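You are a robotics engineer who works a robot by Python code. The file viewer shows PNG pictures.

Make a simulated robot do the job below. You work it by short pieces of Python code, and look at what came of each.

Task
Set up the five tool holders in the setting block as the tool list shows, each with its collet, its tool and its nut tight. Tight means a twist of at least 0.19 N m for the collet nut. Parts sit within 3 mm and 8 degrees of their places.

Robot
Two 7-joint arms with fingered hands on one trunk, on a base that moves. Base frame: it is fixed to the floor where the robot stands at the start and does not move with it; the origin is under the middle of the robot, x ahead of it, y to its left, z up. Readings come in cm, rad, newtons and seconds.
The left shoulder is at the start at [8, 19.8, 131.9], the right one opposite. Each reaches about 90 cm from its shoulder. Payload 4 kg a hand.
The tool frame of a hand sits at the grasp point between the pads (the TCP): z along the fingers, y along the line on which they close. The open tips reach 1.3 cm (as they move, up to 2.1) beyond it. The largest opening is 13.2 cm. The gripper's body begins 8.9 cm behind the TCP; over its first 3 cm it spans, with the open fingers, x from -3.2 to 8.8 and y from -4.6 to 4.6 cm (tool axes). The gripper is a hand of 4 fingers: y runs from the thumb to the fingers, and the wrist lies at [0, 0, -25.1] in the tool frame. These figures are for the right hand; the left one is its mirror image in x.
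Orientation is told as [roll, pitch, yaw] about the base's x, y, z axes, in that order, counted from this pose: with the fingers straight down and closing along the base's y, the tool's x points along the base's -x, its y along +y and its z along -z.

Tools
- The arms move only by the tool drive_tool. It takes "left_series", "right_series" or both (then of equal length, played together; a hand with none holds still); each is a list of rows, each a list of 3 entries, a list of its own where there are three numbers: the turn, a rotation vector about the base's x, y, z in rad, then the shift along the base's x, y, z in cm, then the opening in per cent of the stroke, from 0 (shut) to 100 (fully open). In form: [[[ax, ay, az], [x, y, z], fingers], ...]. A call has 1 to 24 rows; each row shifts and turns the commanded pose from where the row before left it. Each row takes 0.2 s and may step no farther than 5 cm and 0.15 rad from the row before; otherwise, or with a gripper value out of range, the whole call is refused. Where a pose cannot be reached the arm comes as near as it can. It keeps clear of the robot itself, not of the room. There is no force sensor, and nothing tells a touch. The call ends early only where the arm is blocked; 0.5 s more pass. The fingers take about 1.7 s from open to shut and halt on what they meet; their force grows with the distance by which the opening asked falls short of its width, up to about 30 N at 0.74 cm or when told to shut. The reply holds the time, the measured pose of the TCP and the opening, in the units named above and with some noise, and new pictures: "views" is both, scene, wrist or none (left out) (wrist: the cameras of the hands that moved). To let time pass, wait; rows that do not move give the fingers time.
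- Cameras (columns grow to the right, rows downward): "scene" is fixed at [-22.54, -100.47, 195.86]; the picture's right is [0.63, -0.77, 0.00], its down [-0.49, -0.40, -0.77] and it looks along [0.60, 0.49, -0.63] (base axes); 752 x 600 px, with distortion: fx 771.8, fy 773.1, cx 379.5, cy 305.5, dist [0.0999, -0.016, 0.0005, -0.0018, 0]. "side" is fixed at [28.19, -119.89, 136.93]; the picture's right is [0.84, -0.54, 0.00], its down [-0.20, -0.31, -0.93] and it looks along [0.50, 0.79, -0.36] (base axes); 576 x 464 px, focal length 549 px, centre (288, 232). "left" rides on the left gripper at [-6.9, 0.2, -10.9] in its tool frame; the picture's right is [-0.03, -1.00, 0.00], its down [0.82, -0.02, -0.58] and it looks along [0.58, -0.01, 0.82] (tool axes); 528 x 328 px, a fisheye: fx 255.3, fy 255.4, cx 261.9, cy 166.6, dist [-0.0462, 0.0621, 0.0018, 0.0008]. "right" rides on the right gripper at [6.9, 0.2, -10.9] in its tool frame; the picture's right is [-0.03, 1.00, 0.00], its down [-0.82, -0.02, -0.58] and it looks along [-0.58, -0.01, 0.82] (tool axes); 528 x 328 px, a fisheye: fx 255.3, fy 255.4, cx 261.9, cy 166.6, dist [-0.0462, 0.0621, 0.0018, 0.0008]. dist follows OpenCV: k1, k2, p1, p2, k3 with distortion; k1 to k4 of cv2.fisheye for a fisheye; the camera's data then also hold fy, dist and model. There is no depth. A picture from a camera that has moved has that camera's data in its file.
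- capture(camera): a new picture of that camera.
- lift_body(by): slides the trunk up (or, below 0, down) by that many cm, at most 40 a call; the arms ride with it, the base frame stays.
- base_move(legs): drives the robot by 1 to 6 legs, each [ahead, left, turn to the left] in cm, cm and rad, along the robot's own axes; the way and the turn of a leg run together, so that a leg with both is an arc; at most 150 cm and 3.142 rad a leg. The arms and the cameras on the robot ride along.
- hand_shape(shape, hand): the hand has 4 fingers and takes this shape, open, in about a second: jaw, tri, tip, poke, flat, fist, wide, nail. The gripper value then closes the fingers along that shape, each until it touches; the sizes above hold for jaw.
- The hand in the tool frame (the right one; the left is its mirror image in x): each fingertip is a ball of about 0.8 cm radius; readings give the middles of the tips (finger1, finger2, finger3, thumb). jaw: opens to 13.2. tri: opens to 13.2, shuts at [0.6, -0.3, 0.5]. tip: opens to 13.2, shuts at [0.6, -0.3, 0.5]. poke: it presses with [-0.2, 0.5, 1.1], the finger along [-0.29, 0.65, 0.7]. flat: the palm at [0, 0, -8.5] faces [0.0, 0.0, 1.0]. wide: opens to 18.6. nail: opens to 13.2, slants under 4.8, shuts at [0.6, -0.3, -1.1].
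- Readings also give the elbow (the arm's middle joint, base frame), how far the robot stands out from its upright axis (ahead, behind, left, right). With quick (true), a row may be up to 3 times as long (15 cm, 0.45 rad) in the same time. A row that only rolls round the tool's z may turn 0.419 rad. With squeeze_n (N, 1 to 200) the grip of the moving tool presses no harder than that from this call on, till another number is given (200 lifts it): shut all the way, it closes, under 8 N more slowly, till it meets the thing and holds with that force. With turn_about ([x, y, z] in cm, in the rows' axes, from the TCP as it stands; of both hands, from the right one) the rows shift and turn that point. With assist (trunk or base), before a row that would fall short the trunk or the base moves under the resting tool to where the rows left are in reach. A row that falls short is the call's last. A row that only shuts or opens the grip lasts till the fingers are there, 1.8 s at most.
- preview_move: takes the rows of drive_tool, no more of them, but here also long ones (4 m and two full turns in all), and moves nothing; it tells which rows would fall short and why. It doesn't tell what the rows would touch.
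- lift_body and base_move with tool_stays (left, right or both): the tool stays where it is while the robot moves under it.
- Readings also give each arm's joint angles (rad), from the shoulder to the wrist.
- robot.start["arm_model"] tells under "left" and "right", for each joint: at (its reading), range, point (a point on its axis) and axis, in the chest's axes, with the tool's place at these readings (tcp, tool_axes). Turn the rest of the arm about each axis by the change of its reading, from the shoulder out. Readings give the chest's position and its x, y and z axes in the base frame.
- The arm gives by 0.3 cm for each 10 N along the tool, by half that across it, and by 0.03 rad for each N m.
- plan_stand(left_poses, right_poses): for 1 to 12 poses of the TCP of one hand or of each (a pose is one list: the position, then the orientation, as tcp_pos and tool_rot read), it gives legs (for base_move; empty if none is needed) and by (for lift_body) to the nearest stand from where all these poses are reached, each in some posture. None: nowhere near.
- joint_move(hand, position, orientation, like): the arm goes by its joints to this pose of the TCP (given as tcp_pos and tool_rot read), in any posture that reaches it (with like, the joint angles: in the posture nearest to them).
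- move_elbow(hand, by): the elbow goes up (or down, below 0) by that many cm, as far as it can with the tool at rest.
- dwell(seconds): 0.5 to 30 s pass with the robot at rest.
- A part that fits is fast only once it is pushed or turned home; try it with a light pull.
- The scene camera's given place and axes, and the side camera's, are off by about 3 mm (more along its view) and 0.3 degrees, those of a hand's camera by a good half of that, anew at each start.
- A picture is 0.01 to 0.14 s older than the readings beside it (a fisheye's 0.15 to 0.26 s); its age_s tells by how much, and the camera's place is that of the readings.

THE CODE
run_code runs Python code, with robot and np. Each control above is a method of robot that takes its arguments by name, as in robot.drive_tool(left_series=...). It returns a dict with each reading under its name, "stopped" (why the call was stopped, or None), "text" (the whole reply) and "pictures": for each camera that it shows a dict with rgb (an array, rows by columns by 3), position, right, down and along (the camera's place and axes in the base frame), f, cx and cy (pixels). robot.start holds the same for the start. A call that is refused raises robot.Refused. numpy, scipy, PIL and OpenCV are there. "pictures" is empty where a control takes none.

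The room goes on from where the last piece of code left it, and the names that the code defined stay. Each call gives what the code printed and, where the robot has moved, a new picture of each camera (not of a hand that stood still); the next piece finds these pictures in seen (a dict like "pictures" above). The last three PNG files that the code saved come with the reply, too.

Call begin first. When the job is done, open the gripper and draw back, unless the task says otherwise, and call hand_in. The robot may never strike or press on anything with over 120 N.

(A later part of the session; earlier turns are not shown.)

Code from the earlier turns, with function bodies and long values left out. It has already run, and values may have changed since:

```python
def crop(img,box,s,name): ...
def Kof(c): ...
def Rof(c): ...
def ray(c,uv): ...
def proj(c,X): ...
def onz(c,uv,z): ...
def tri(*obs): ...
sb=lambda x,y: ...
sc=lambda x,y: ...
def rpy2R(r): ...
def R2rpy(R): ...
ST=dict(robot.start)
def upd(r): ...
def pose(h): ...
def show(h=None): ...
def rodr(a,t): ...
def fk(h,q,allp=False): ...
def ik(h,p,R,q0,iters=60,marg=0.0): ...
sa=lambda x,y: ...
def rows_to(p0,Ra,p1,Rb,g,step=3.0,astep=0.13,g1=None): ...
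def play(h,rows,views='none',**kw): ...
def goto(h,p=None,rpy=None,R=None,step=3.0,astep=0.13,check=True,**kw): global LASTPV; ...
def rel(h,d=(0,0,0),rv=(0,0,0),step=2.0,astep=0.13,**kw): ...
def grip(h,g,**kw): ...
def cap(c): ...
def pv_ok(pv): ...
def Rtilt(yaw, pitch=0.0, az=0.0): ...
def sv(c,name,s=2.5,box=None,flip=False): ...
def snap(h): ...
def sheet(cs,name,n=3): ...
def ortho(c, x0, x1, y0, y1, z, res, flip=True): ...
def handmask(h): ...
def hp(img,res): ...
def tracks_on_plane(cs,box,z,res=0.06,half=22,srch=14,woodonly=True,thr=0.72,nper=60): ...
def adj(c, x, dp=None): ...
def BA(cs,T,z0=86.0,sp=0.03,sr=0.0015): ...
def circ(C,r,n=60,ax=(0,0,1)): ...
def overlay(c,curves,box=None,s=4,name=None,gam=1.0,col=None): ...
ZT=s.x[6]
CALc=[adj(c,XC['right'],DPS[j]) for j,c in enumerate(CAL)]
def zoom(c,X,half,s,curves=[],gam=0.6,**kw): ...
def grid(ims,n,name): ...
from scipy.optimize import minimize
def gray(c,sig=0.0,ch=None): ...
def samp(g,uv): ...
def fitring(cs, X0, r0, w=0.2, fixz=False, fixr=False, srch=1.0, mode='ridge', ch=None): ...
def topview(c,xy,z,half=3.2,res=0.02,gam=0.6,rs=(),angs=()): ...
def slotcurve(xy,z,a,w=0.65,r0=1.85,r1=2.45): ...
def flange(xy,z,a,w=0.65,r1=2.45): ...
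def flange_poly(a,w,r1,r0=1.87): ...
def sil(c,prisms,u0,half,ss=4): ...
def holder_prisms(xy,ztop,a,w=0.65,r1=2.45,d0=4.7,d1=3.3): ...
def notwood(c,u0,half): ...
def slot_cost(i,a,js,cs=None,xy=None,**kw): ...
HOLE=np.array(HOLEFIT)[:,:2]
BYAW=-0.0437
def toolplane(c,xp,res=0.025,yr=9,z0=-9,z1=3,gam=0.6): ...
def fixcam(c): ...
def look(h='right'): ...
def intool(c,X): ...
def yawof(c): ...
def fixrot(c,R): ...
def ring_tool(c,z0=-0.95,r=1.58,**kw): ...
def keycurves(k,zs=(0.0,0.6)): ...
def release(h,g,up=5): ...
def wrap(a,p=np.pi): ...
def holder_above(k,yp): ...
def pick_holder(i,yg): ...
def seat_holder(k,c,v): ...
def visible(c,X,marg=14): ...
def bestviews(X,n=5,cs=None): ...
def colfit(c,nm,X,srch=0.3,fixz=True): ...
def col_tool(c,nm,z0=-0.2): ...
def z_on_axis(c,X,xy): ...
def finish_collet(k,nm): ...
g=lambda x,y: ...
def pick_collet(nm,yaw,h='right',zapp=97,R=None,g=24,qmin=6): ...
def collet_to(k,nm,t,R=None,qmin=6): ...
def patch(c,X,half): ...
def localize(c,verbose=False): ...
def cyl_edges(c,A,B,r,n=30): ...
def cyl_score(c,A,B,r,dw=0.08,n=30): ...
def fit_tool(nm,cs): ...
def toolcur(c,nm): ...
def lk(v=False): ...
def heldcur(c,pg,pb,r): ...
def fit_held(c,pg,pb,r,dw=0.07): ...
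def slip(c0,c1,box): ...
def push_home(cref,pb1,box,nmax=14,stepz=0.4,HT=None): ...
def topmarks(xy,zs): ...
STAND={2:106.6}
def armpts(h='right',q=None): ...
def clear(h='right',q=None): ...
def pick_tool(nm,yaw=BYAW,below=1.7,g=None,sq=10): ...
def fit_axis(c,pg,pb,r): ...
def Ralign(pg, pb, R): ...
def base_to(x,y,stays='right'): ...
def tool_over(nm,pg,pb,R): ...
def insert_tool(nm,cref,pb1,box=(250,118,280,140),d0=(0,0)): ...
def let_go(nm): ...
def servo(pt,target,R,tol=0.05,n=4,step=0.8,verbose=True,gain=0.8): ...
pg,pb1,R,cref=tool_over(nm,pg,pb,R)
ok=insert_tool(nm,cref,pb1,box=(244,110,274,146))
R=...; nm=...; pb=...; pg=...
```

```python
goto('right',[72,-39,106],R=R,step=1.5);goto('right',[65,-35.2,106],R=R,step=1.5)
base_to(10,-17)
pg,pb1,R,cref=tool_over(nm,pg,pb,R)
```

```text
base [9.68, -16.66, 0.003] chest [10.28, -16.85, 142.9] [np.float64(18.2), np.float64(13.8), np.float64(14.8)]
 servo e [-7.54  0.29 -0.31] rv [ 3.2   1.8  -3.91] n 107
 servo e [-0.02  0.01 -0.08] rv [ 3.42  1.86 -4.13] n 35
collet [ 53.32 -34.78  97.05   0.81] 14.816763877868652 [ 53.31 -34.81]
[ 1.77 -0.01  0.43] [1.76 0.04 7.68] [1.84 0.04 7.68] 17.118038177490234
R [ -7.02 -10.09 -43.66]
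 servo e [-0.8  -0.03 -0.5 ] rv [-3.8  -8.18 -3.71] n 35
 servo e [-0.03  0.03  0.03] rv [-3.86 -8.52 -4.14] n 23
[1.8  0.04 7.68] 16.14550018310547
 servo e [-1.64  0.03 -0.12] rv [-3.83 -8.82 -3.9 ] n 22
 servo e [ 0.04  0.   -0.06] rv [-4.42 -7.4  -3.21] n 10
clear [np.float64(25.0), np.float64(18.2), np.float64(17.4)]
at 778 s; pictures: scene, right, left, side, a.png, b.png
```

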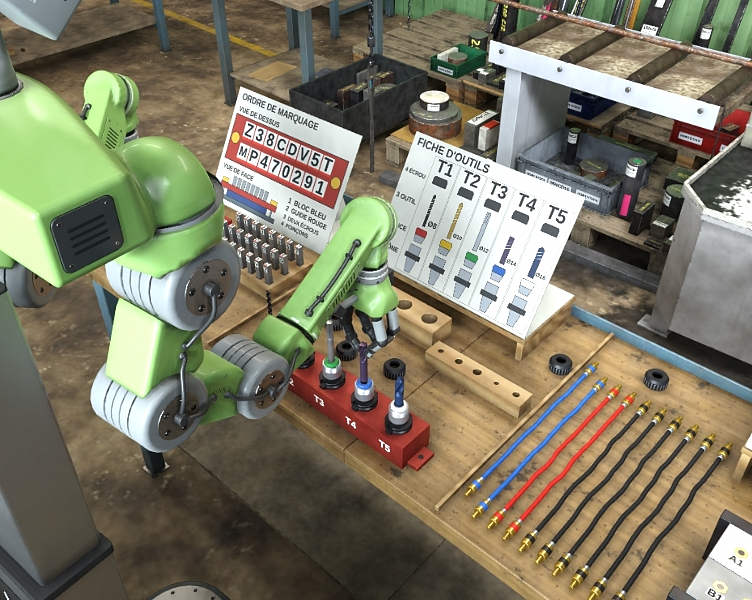

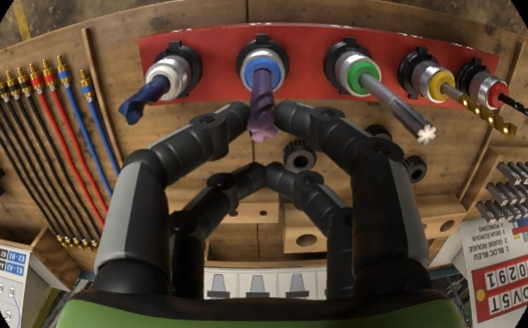

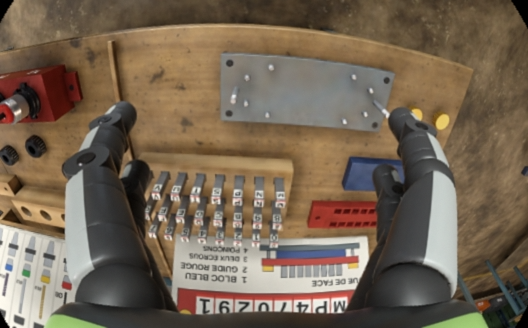

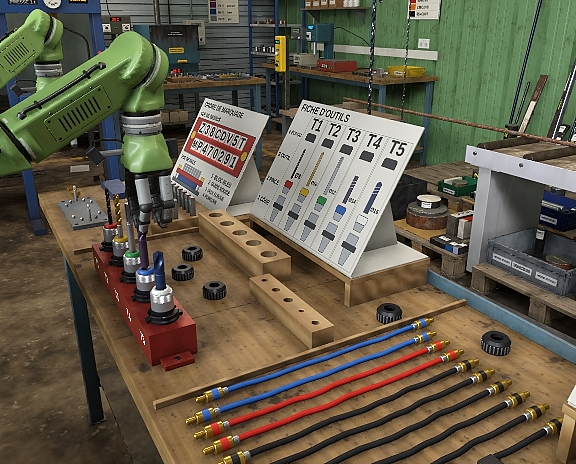

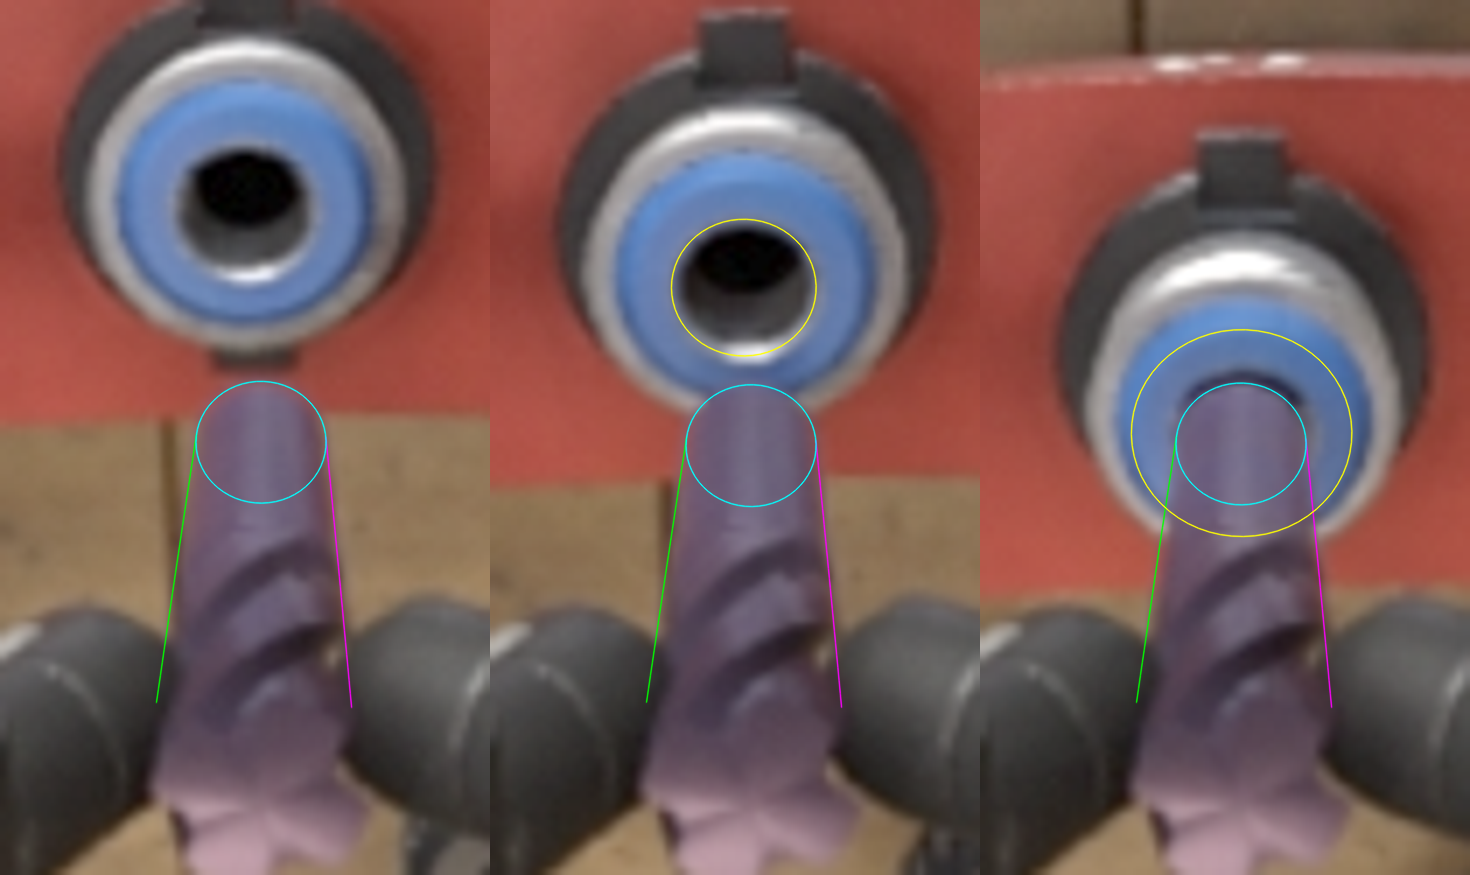

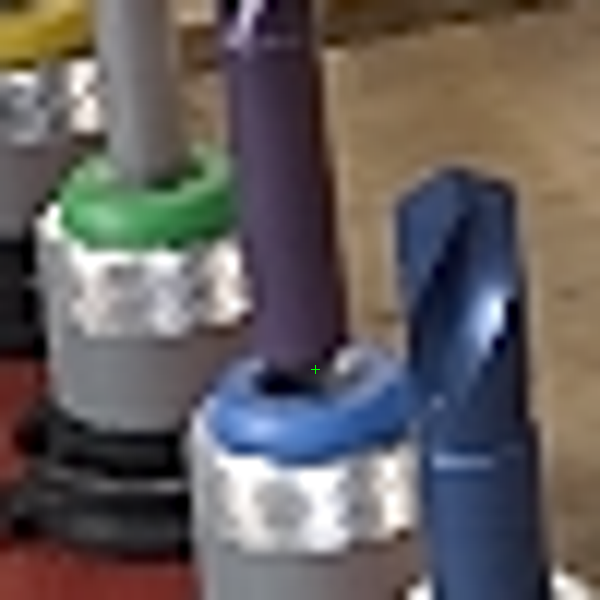

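```python
ok=insert_tool(nm,cref,pb1,box=(247,105,277,140),d0=(0.04,0));print(ok)
if ok: let_go(nm)
NUT={'A':np.array([67.7,-30.4]),'B':np.array([65.6,-19.2]),'C':np.array([71.0,-11.0]),'D':np.array([90.2,-56]),'E':np.array([98.3,-72.6])}
ims=[]
for nm_ in 'ABC':
    js=bestviews(np.r_[NUT[nm_],88.],n=5);cs=[CALc[j] for j in js]
    v,q=fitring(cs,[*NUT[nm_],88.2],0.95,w=0.12,mode='out',srch=1.2);print(nm_,js,v,q);NUT[nm_]=v[:2]
    ims+=[zoom(c_,[*v[:2],87.3],32,5,[circ(v[:3],v[3]),circ(v[:3],1.85),circ([*v[:2],87.7],2.2),circ([*v[:2],ZT],2.2)],gam=0.6) for c_ in cs]
grid(ims,5,'b.png')
```

```text
[ 53.28 -34.76  96.92] lag -0.09 (0, 0, 1.0) [1.74, 1.23, 0.43] [1.97, -1.21, 0.51]
[ 53.35 -34.76  96.42] lag -0.1 (0, 0, 1.0) [1.74, 1.23, 0.43] [1.97, -1.21, 0.51]
[ 53.33 -34.8   95.67] lag -0.15 (0, 0, 1.0) [1.74, 1.23, 0.43] [1.97, -1.21, 0.51]
[ 53.31 -34.76  94.85] lag -0.17 (0, 0, 0.99) [1.74, 1.23, 0.43] [1.97, -1.21, 0.51]
[ 53.34 -34.83  94.09] lag -0.22 (0, 0, 0.99) [1.74, 1.23, 0.43] [1.97, -1.21, 0.51]
[ 53.28 -34.82  93.78] lag -0.01 (0, 0, 0.98) [1.74, 1.23, 0.43] [1.97, -1.21, 0.51]
[ 53.27 -34.75  93.61] lag 0.12 (0, 0, 0.98) [1.74, 1.23, 0.43] [1.97, -1.21, 0.51]
[ 53.36 -34.79  93.5 ] lag 0.3 (-1, 1, 0.99) [1.74, 1.23, 0.43] [1.97, -1.21, 0.51]
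True
A [12, 28, 4, 8, 7] [ 67.57 -30.66  88.3    1.01] 12.714187622070312
B [13, 3, 8, 15, 4] [ 65.49 -19.51  88.29   1.02] 10.301511764526367
C [29, 19, 18, 20, 24] [ 71.15 -11.35  88.29   1.04] 8.94177532196045
at 797 s; pictures: scene, right, side, a.png, c.png, b.png
```

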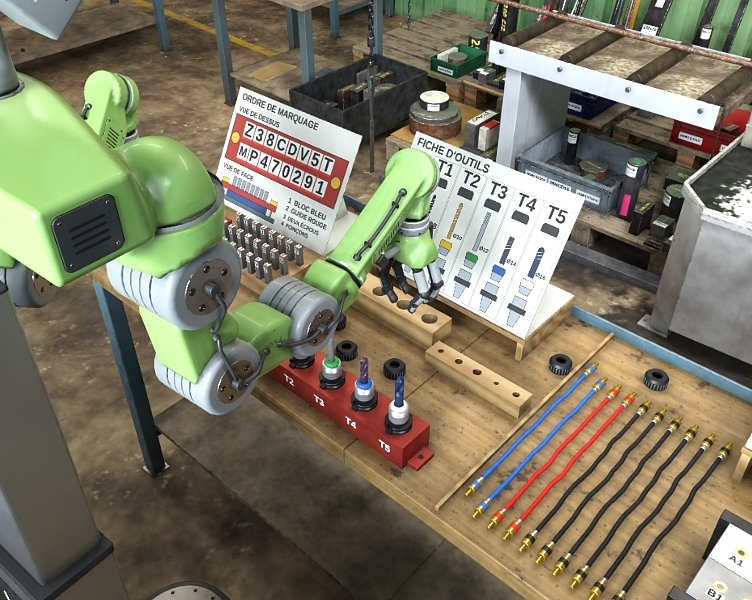

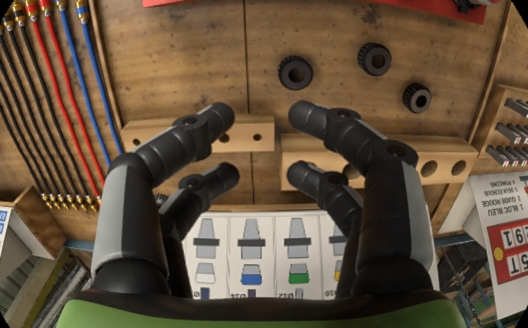

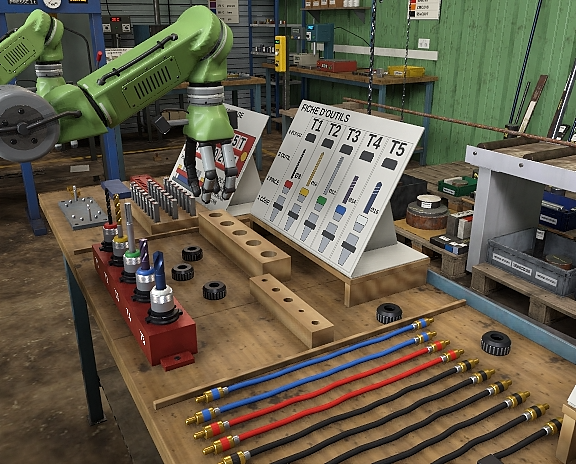

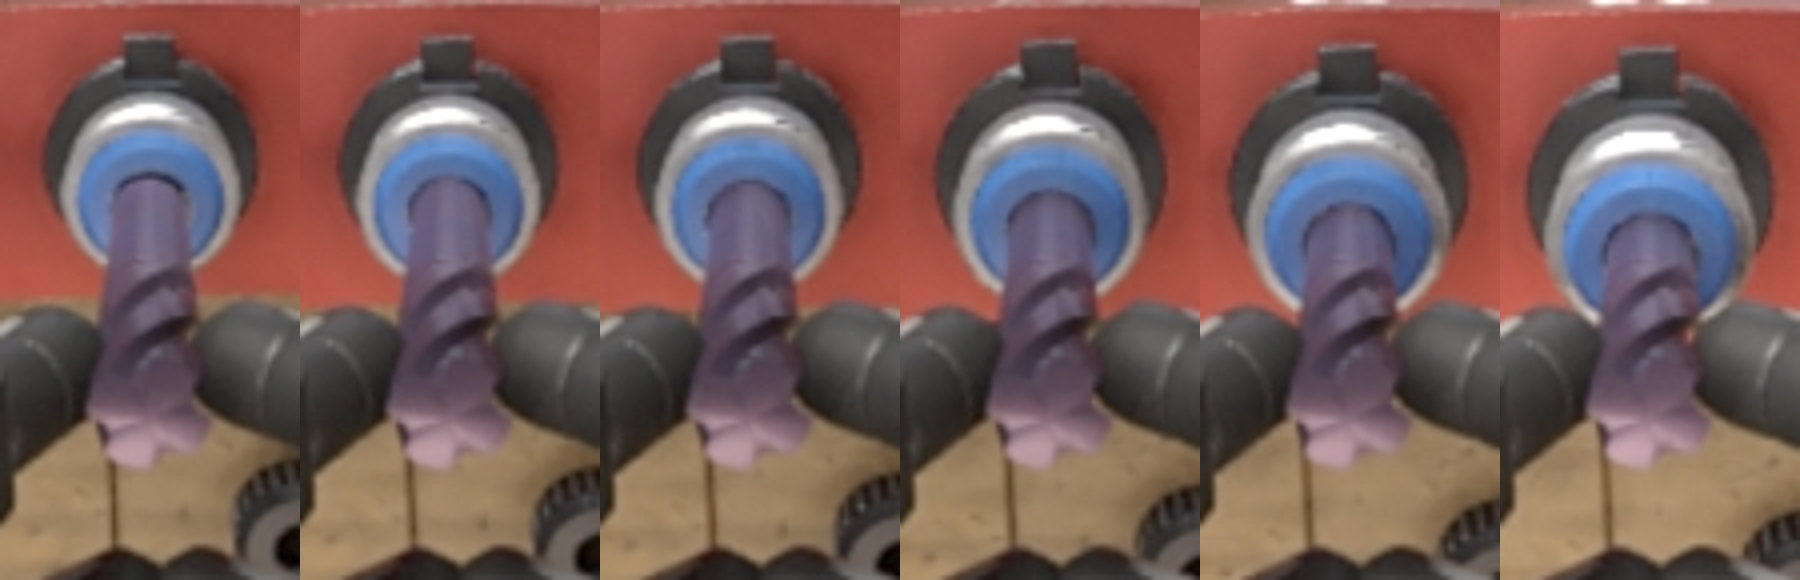

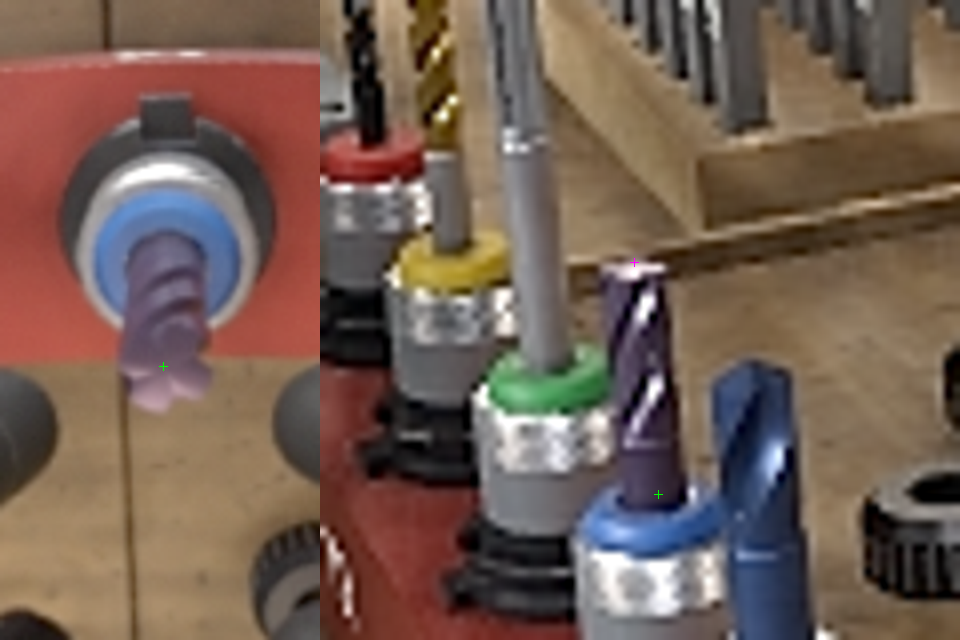

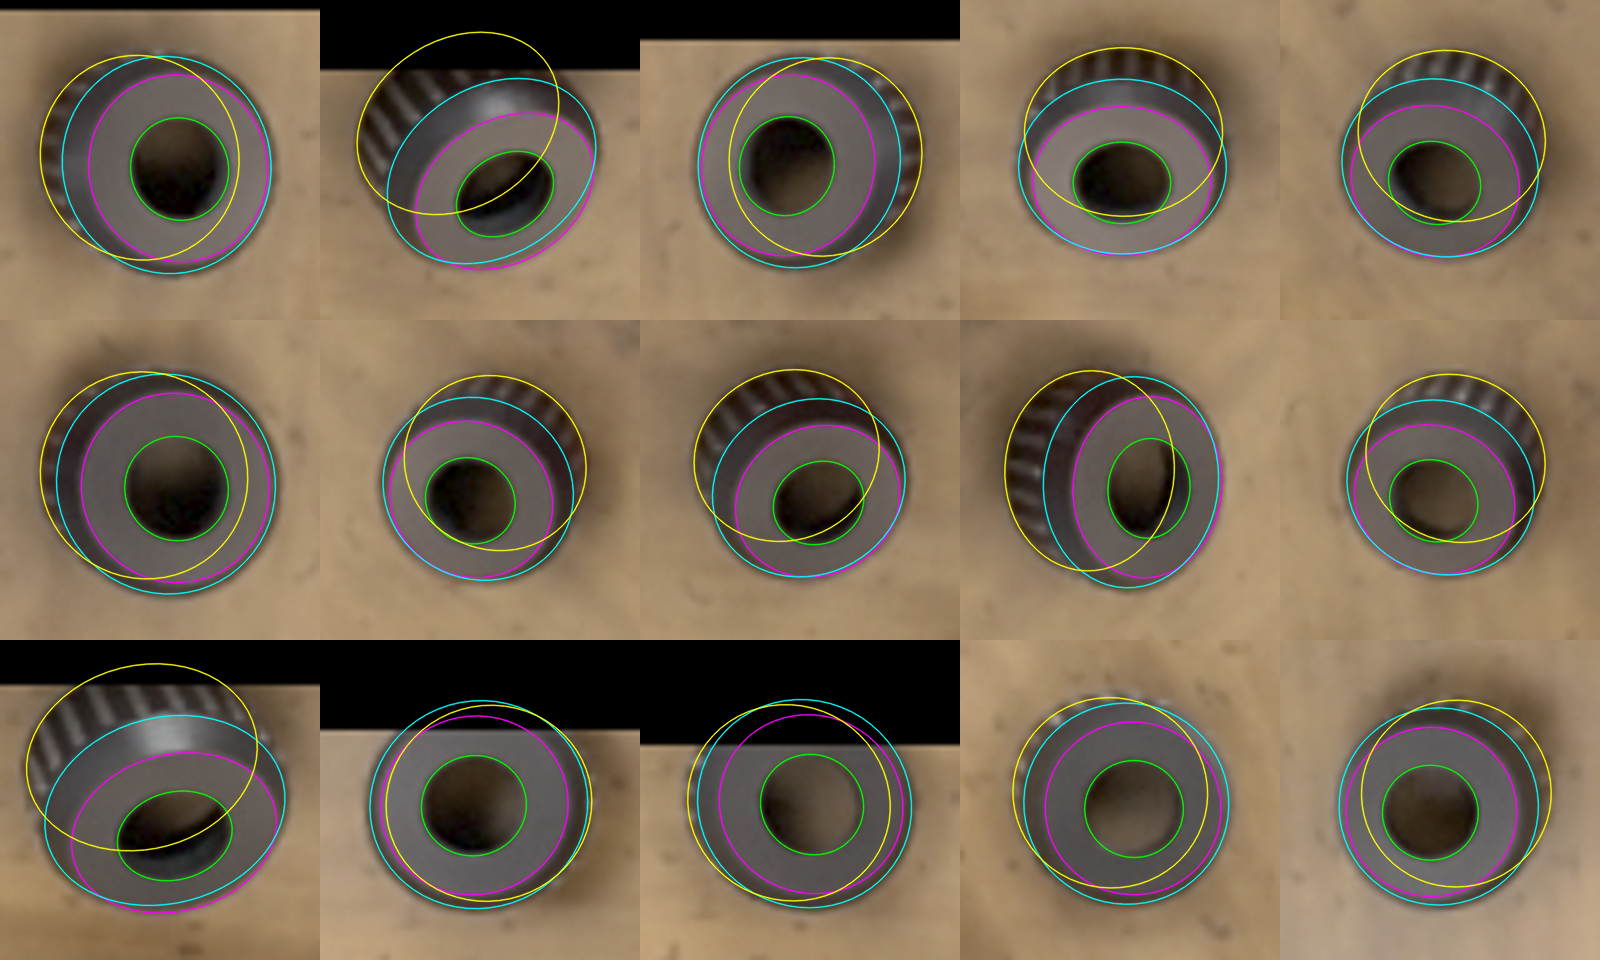

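```python
goto('right',[68,-36,108],rpy=[0,0,0])
grip('right',100,squeeze_n=10)
ims=[]
for shp in ['flat','wide']:
    upd(robot.hand_shape(shape=shp,hand='right'));print(shp,ST['right_grip_width'],ST['right_fingertips'])
    for g in [100,80,60,45,30,15]:
        grip('right',g);print(shp,g,ST['right_grip_width'],ST['right_fingertips'])
        if g in (100,60,30): ims.append(cap('right')['rgb'])
    grip('right',100)
upd(robot.hand_shape(shape='jaw',hand='right'))
grid(ims,3,'a.png')
```

```text
flat 0.0 [[1.85, 3.15, 1.64], [-1.88, 1.51, 1.52], [-1.75, -1.26, 1.53], [1.94, 2.22, 0.19]]
flat 100 0.0 [[1.78, 3.63, 1.55], [-1.85, 0.99, 1.35], [-1.88, -0.92, 1.41], [1.95, 2.55, 0.03]]
flat 80 0.0 [[1.73, 3.46, 1.58], [-1.85, 0.99, 1.35], [-1.88, -0.92, 1.41], [1.95, 2.49, 0.08]]
flat 60 0.0 [[1.73, 3.46, 1.58], [-1.85, 0.99, 1.35], [-1.88, -0.92, 1.41], [1.95, 2.49, 0.08]]
flat 45 0.0 [[1.73, 3.46, 1.58], [-1.85, 0.99, 1.35], [-1.88, -0.92, 1.41], [1.95, 2.49, 0.08]]
flat 30 0.0 [[1.73, 3.46, 1.58], [-1.85, 0.99, 1.35], [-1.88, -0.92, 1.41], [1.95, 2.49, 0.08]]
flat 15 0.0 [[1.73, 3.46, 1.58], [-1.85, 0.99, 1.35], [-1.88, -0.92, 1.41], [1.95, 2.49, 0.08]]
wide 15.27 [[1.78, 10.03, -1.06], [-1.73, 9.94, -1.05], [-1.81, -10.05, -1.18], [1.89, -9.62, -0.81]]
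wide 100 18.59 [[1.81, 10.22, -1.25], [-1.78, 10.22, -1.33], [-1.8, -10.18, -1.31], [1.92, -10.07, -1.35]]
wide 80 14.76 [[1.86, 7.95, 0.19], [-1.83, 7.97, 0.18], [-1.81, -8.04, 0.09], [1.81, -8.24, 0.05]]
wide 60 10.84 [[1.75, 6.01, 0.57], [-1.82, 6.15, 0.58], [-1.8, -6.18, 0.59], [1.92, -6.28, 0.66]]
wide 45 8.2 [[1.73, 4.8, 0.52], [-1.82, 4.94, 0.5], [-1.81, -4.99, 0.64], [1.85, -5.01, 0.5]]
wide 30 5.46 [[1.78, 3.49, 0.48], [-1.85, 3.49, 0.52], [-1.75, -3.57, 0.65], [1.83, -3.46, 0.5]]
wide 15 2.78 [[1.8, 2.12, 0.39], [-1.91, 2.12, 0.43], [-1.88, -2.11, 0.51], [1.8, -2.21, 0.46]]
at 844 s; pictures: scene, right, side, a.png
```

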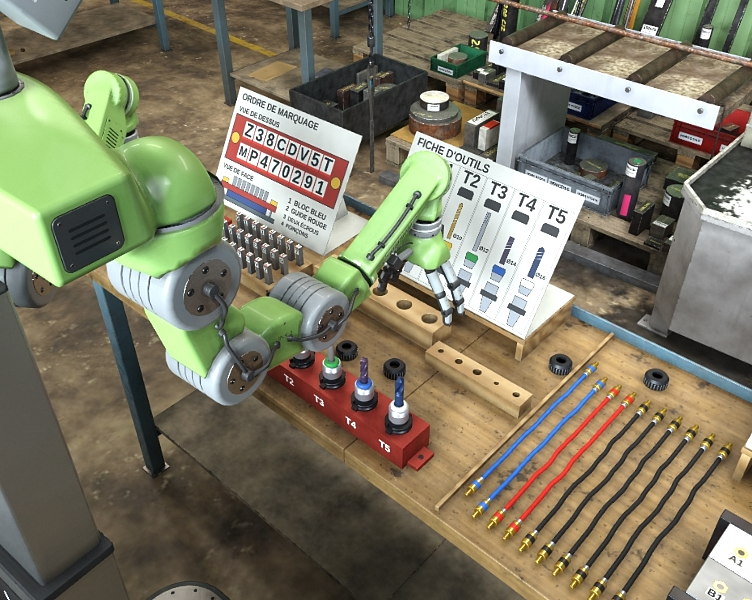

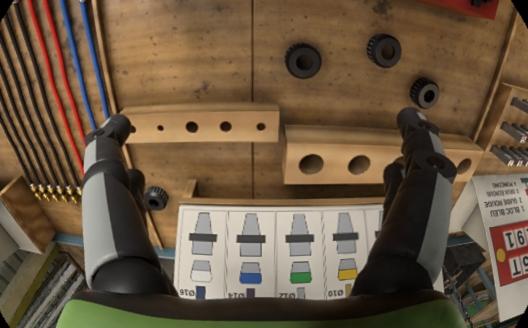

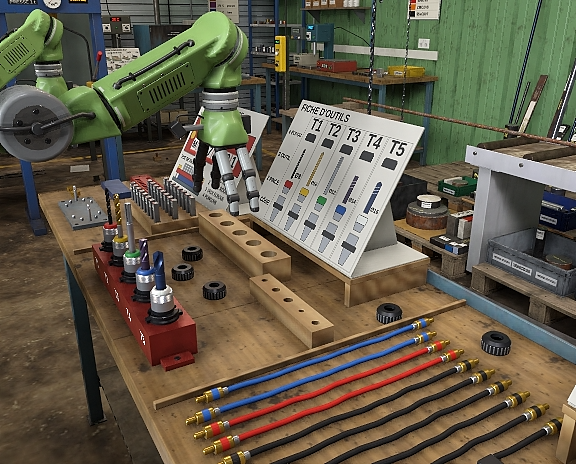

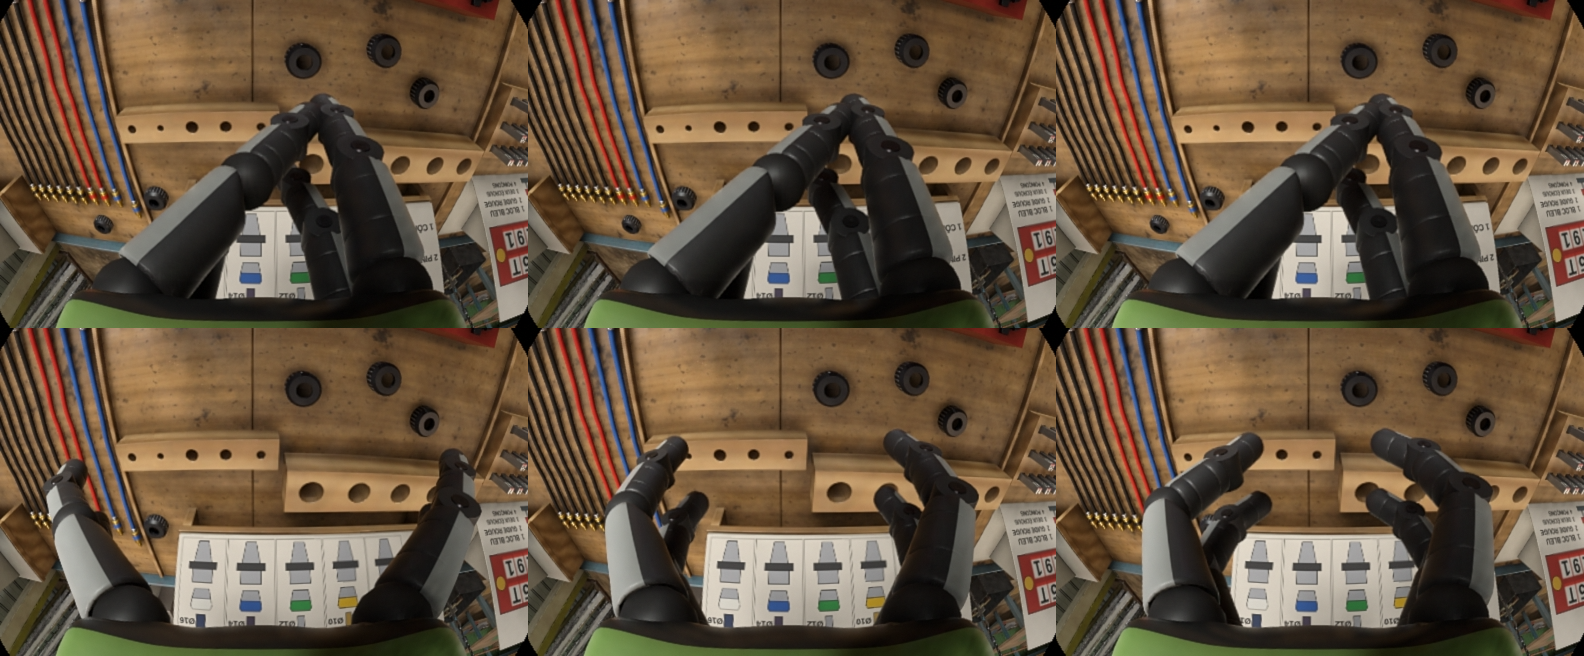

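```python
ZN=88.29
STAND.update({0:104.8,1:106.0,2:106.7,3:102.6,4:103.5})
def nutfit(c,X,srch=0.3,fixz=True):
    return fitring([c],X,1.01,w=0.12,mode='out',srch=srch,fixz=fixz,fixr=not fixz)
grip('right',36);print(ST['right_shape'],ST['right_fingertips'])
base_to(14,-24)
nm='A';R=rpy2R([0,0,BYAW])
goto('right',[*NUT[nm],100],R=R,step=2);print(clear(),ST['right_elbow'])
goto('right',[*NUT[nm],94],R=R,step=1.5);print(clear(),ST['right_elbow'])
c=lk();v,q=nutfit(c,[*NUT[nm],ZN],srch=0.6);print(v,q)
c=servo(np.zeros(3),np.r_[v[:2],91],R,tol=0.1,n=2);print(clear(),ST['right_elbow'])
v,q=nutfit(c,[*NUT[nm],ZN],srch=0.3);print(v,q)
overlay(c,[circ(v[:3],v[3]),circ(v[:3],1.87)],(160,50,370,220),5,'a.png',gam=0.6);
```

```text
jaw [[1.79, 3.09, 0.58], [-1.84, 3.11, 0.52], [-1.8, -3.01, 0.51], [1.79, -3.19, 0.63]]
base [14.45, -24.26, 0.003] chest [14.52, -24.17, 142.89] [np.float64(16.3), np.float64(14.8), np.float64(15.8)]
[np.float64(13.1), np.float64(9.1), np.float64(9.9)] [39.04, -39.18, 117.55]
[np.float64(11.9), np.float64(6.4), np.float64(7.0)] [37.89, -39.33, 114.69]
[ 67.57 -30.65  88.29   1.03] 13.826480865478516
 servo e [-0.07  0.02 -3.11] rv [0.21 3.18 0.22] n 104
 servo e [-0.   -0.    0.09] rv [0.6  2.39 0.29] n 73
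[np.float64(11.5), np.float64(4.9), np.float64(5.2)] [37.95, -39.06, 113.3]
[ 67.57 -30.65  88.29   1.03] 17.953895568847656
at 855 s; pictures: scene, right, left, side, a.png
```

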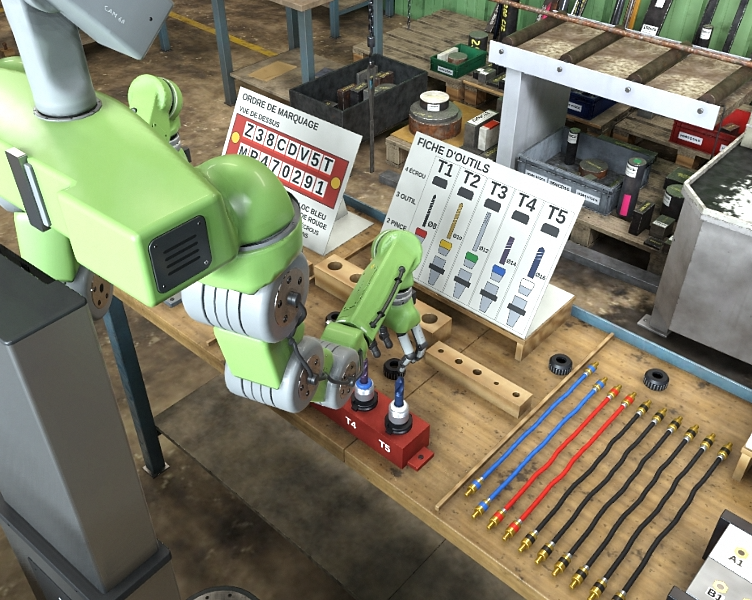

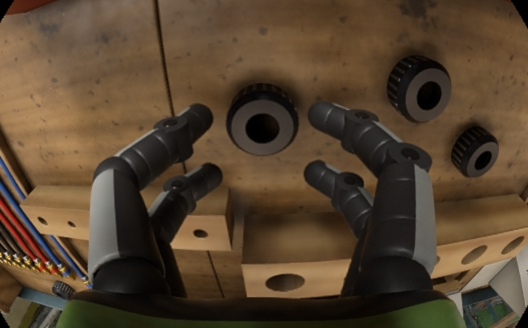

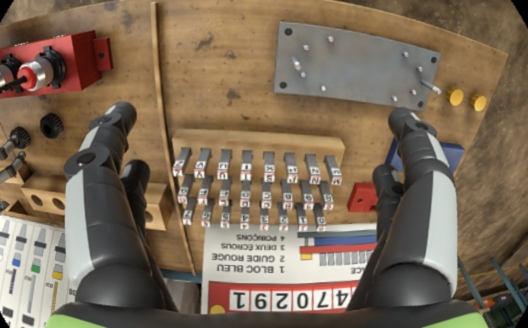

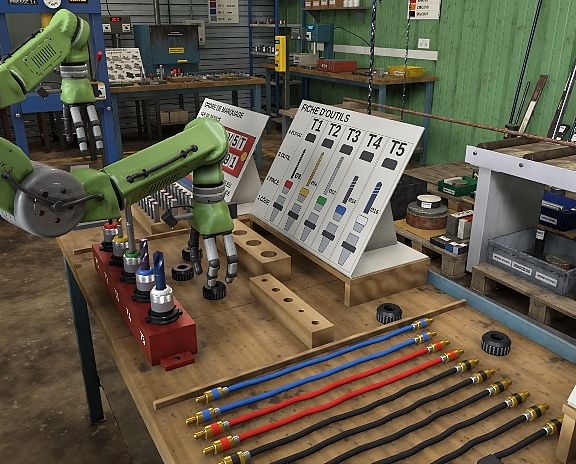

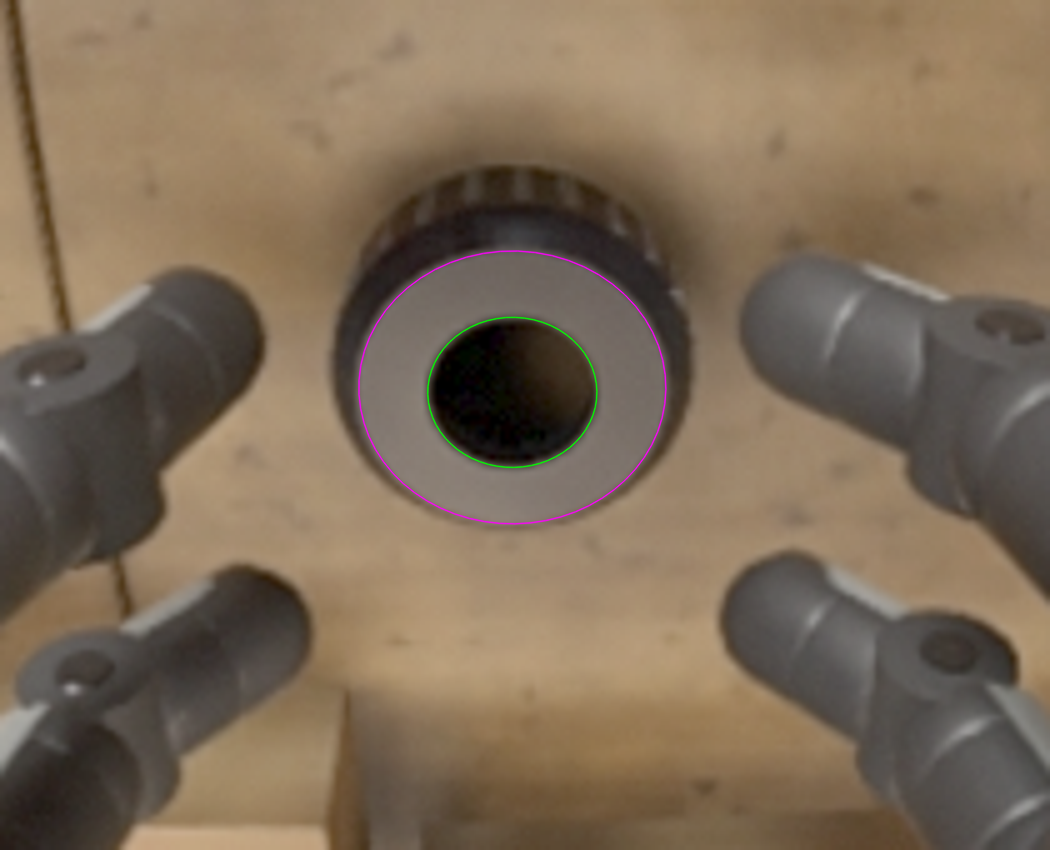

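```python
r=upd(robot.move_elbow(hand='right',by=4));print(ST['right_elbow'],clear(),ST['right_joint angles'])
def nut_tool(c,z0,srch=0.3):
    v,q=fitring([c],c['tcp']+c['Rt']@[0,0,z0],1.02,w=0.12,mode='out',srch=srch,fixz=True);return v,intool(c,v[:3]),q
def grab_nut(xy,R,ztcp=87.7,sq=15):
    c=servo(np.zeros(3),np.r_[xy,ztcp],R,tol=0.1,n=3,step=0.7);print(clear(),ST['right_elbow'])
    v1,q=nutfit(c,[*xy,ZN]);t1=intool(c,v1[:3]);print('down',v1,q,t1);assert q>5 and np.hypot(*t1[:2])<0.25
    grip('right',0,squeeze_n=sq)
    c2=lk();v2,q=nutfit(c2,[*xy,ZN]);t2=intool(c2,v2[:3]);print('shut',v2,q,t2,ST['right_grip_width'],ST['right_fingertips'])
    rel('right',[0,0,2],step=0.5)
    c3=lk();v3,t3,q=nut_tool(c3,t2[2]);print('up',v3,t3,q)
    grid([overlay(k_,[circ(w[:3],w[3]),circ(w[:3],1.87)],(180,70,350,230),3,gam=0.6) for k_,w in ((c,v1),(c2,v2),(c3,v3))],3,'b.png')
    assert np.linalg.norm(t3-t2)<0.15
    return t3
tn=grab_nut(v[:2],R)
```

```text
[37.82, -39.35, 114.68] [np.float64(12.3), np.float64(5.8), np.float64(5.8)] [-0.286, 0.227, 0.374, 1.136, 2.396, 2.149, 1.154]
 servo e [-0.01 -0.01 -3.22] rv [0.45 2.93 0.13] n 75
 servo e [ 0.02 -0.02 -0.03] rv [ 0.65  2.3  -0.01] n 54
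[np.float64(11.7), np.float64(4.4), np.float64(4.0)] [37.85, -39.64, 113.63]
down [ 67.57 -30.64  88.29   1.03] 18.32707405090332 [-0.02 -0.01 -0.56]
shut [ 67.66 -30.63  88.29   1.02] 17.064050674438477 [-0.11  0.02 -0.59] 2.65 [[1.8, 2.12, 0.34], [-1.86, 2.19, 0.52], [-1.83, -2.09, 0.39], [1.91, -1.95, 0.51]]
up [ 67.76 -30.63  90.29   0.99] [-0.19 -0.01 -0.59] 8.964823722839355
at 862 s; pictures: scene, right, side, b.png
```

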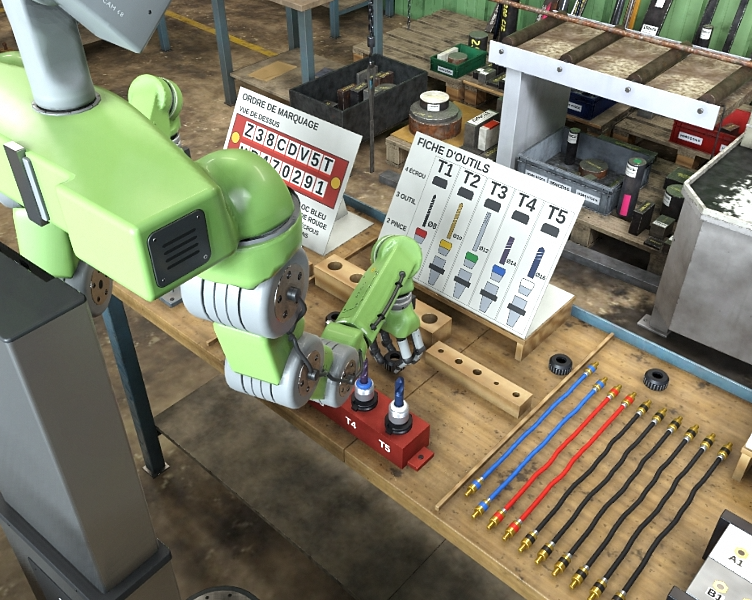

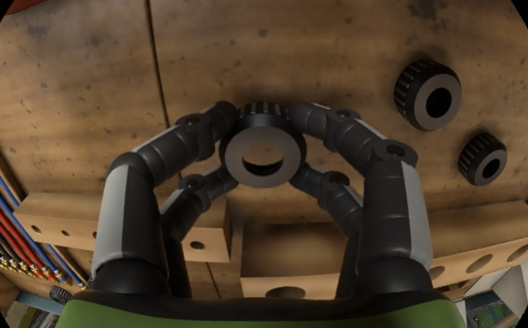

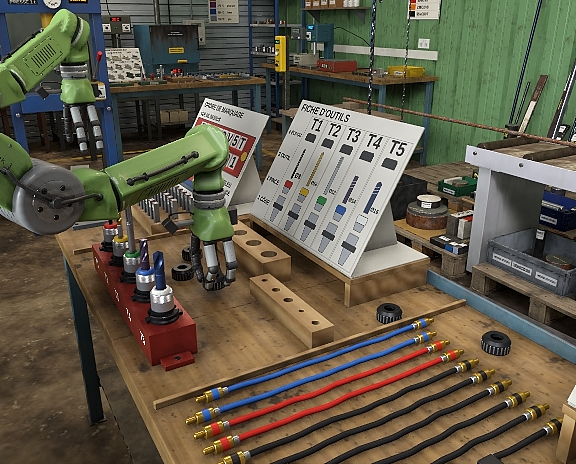

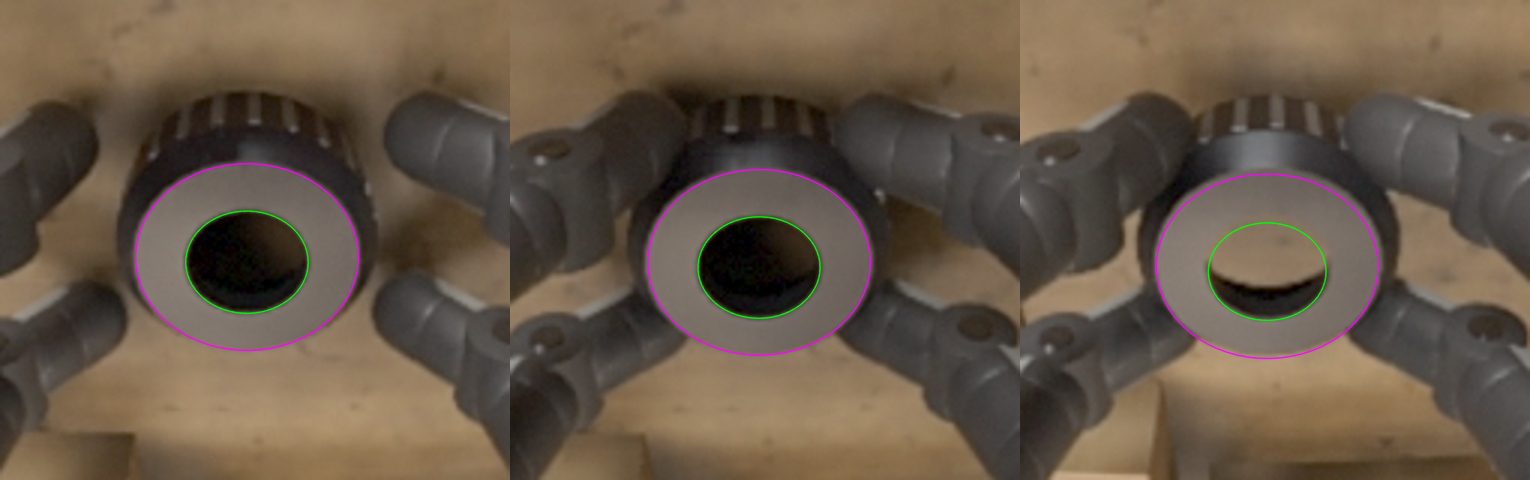

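```python
def fitarc(c,X0,r,w=0.1,span=2.0,free=(0,1),pol=1,srch=0.0,ax=(0,0,1)):
    # circle edge, brighter inside (pol=1), using the arc that faces the camera
    g=gray(c,0.5);d=c['position']-np.array(X0);a0=np.arctan2(d[1],d[0]);t=a0+np.linspace(-span,span,60);U=np.c_[np.cos(t),np.sin(t),0*t]
    def sc_(v):
        e=pol*(samp(g,proj(c,v+U*(r-w)))-samp(g,proj(c,v+U*(r+w))));return -np.mean(np.sign(e)*np.abs(e)**0.7)
    X0=np.array(X0,float);free=list(free)
    def f(u):
        v=X0.copy();v[free]=u;return sc_(v)
    u0=X0[free]
    if srch>0:
        import itertools
        u0=min((X0[free]+np.array(d_) for d_ in itertools.product(np.arange(-srch,srch+.01,0.08),repeat=len(free))),key=f)
    o=minimize(f,u0,method='Nelder-Mead',options=dict(initial_simplex=np.r_[[u0],u0+0.05*np.eye(len(free))],xatol=2e-3,fatol=1e-3))
    v=X0.copy();v[free]=o.x;return v,-o.fun
def nut_in_hand(c,tn):
    v,q=fitarc(c,c['tcp']+c['Rt']@tn,1.87,srch=0.2);return intool(c,v),v,q
rel('right',[0,0,17],step=1.5)
base_to(10,-22)
k=4;R=rpy2R([0,0,BYAW])
goto('right',[62,HOLE[k][1],106.5],R=R,step=2)
c=lk();tn,v,q=nut_in_hand(c,np.array([-0.11,0.02,-0.59]));print(tn,q)
c=servo(tn,np.r_[HOLE[k],106.3],R,tol=0.06,n=4,step=1.5)
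ims=[overlay(c,[circ(c['tcp']+c['Rt']@tn,1.87)],(180,50,350,230),3,gam=0.6)]
for z in (104,102,99.5):
    c=servo(tn,np.r_[HOLE[k],z],R,tol=0.07,n=3,step=0.5);t_,v,q=nut_in_hand(c,tn);print(z,t_,q)
    ims.append(overlay(c,[circ(v,1.87)],(180,50,350,230),3,gam=0.6))
    assert np.linalg.norm(t_-tn)<0.15
grid(ims,4,'a.png')
zoom(cap('side'),[*HOLE[k],98],35,10,name='b.png',gam=0.7);
```

```text
base [9.84, -21.73, -0.003] chest [10.23, -21.75, 143.06] [np.float64(16.8), np.float64(13.0), np.float64(14.0)]
[-0.09 -0.01 -0.59] 10.282793045043945
 servo e [-9.14  0.03 -0.76] rv [-0.18  4.07  0.17] n 62
 servo e [-0.08  0.07  0.01] rv [ 0.05  3.51 -1.46] n 8
 servo e [ 0.02 -0.04  0.  ] rv [ 0.41  3.44 -1.07] n 8
 servo e [ 0.01 -0.04 -2.29] rv [ 0.33  3.38 -1.11] n 8
 servo e [0.08 0.09 0.02] rv [-0.67  3.72 -1.09] n 11
 servo e [ 0.04 -0.05  0.  ] rv [-0.7   3.55 -0.74] n 11
104 [ 0.05 -0.03 -0.59] 9.50792407989502
 servo e [ 0.04 -0.04 -2.  ] rv [-0.63  3.52 -0.91] n 12
 servo e [-0.05 -0.04  0.05] rv [-0.65  3.37 -0.01] n 17
102 [ 0.05 -0.01 -0.59] 8.874853134155273
 servo e [-0.08 -0.02 -2.47] rv [-0.48  3.54 -0.12] n 16
 servo e [-0.02 -0.05 -0.06] rv [-0.22  2.87 -0.47] n 14
99.5 [ 0.07 -0.   -0.59] 8.978429794311523
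Traceback (most recent call last):
  File "code74", line 28, in <module>
    assert np.linalg.norm(t_-tn)<0.15
           ^^^^^^^^^^^^^^^^^^^^^^^^^^
AssertionError
at 883 s; pictures: scene, right, left, side
```

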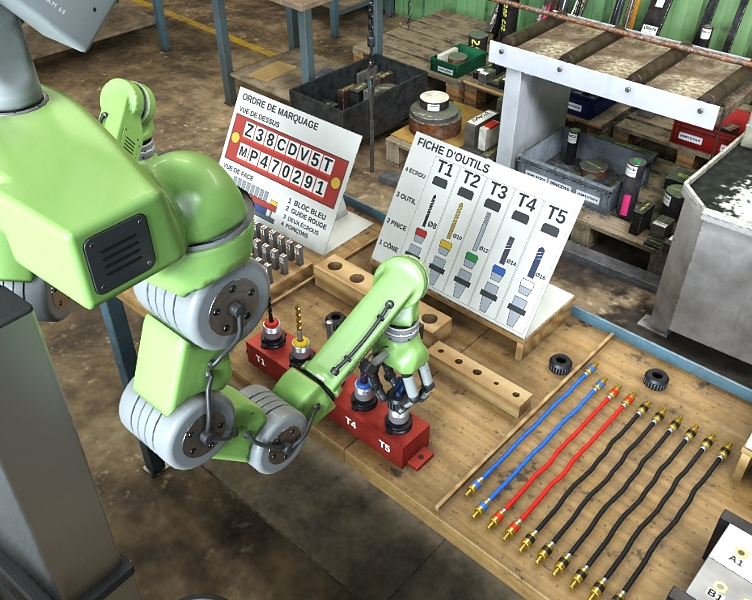

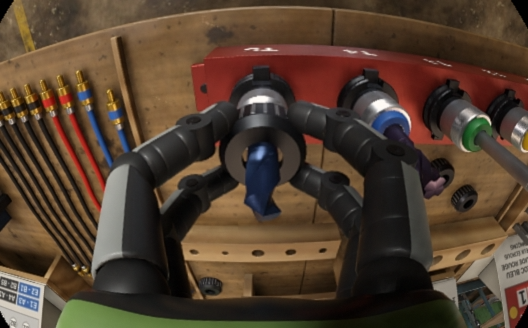

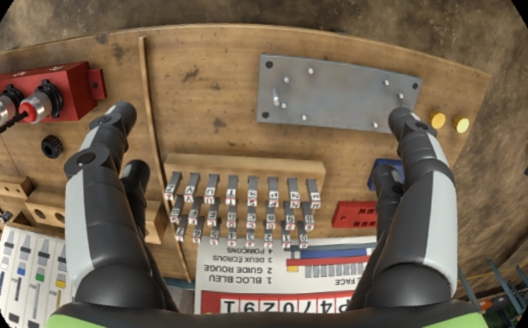

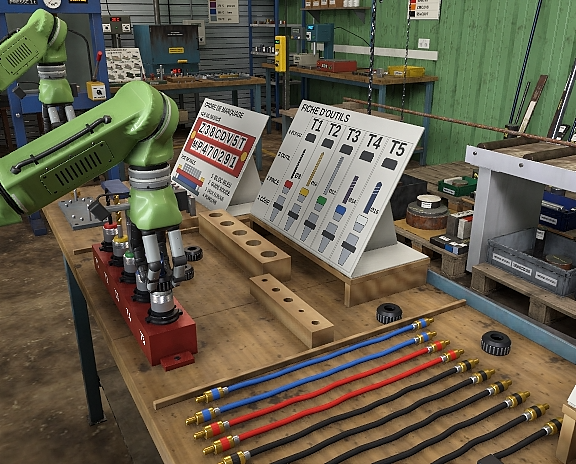

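```python
grid(ims,4,'a.png');zoom(cap('side'),[*HOLE[k],98],35,10,name='b.png',gam=0.7);print(ST['right_fingertips'])
```

```text
[[1.82, 2.0, 0.38], [-1.74, 2.16, 0.38], [-1.74, -2.15, 0.46], [1.91, -1.96, 0.46]]
at 883 s; pictures: b.png
```

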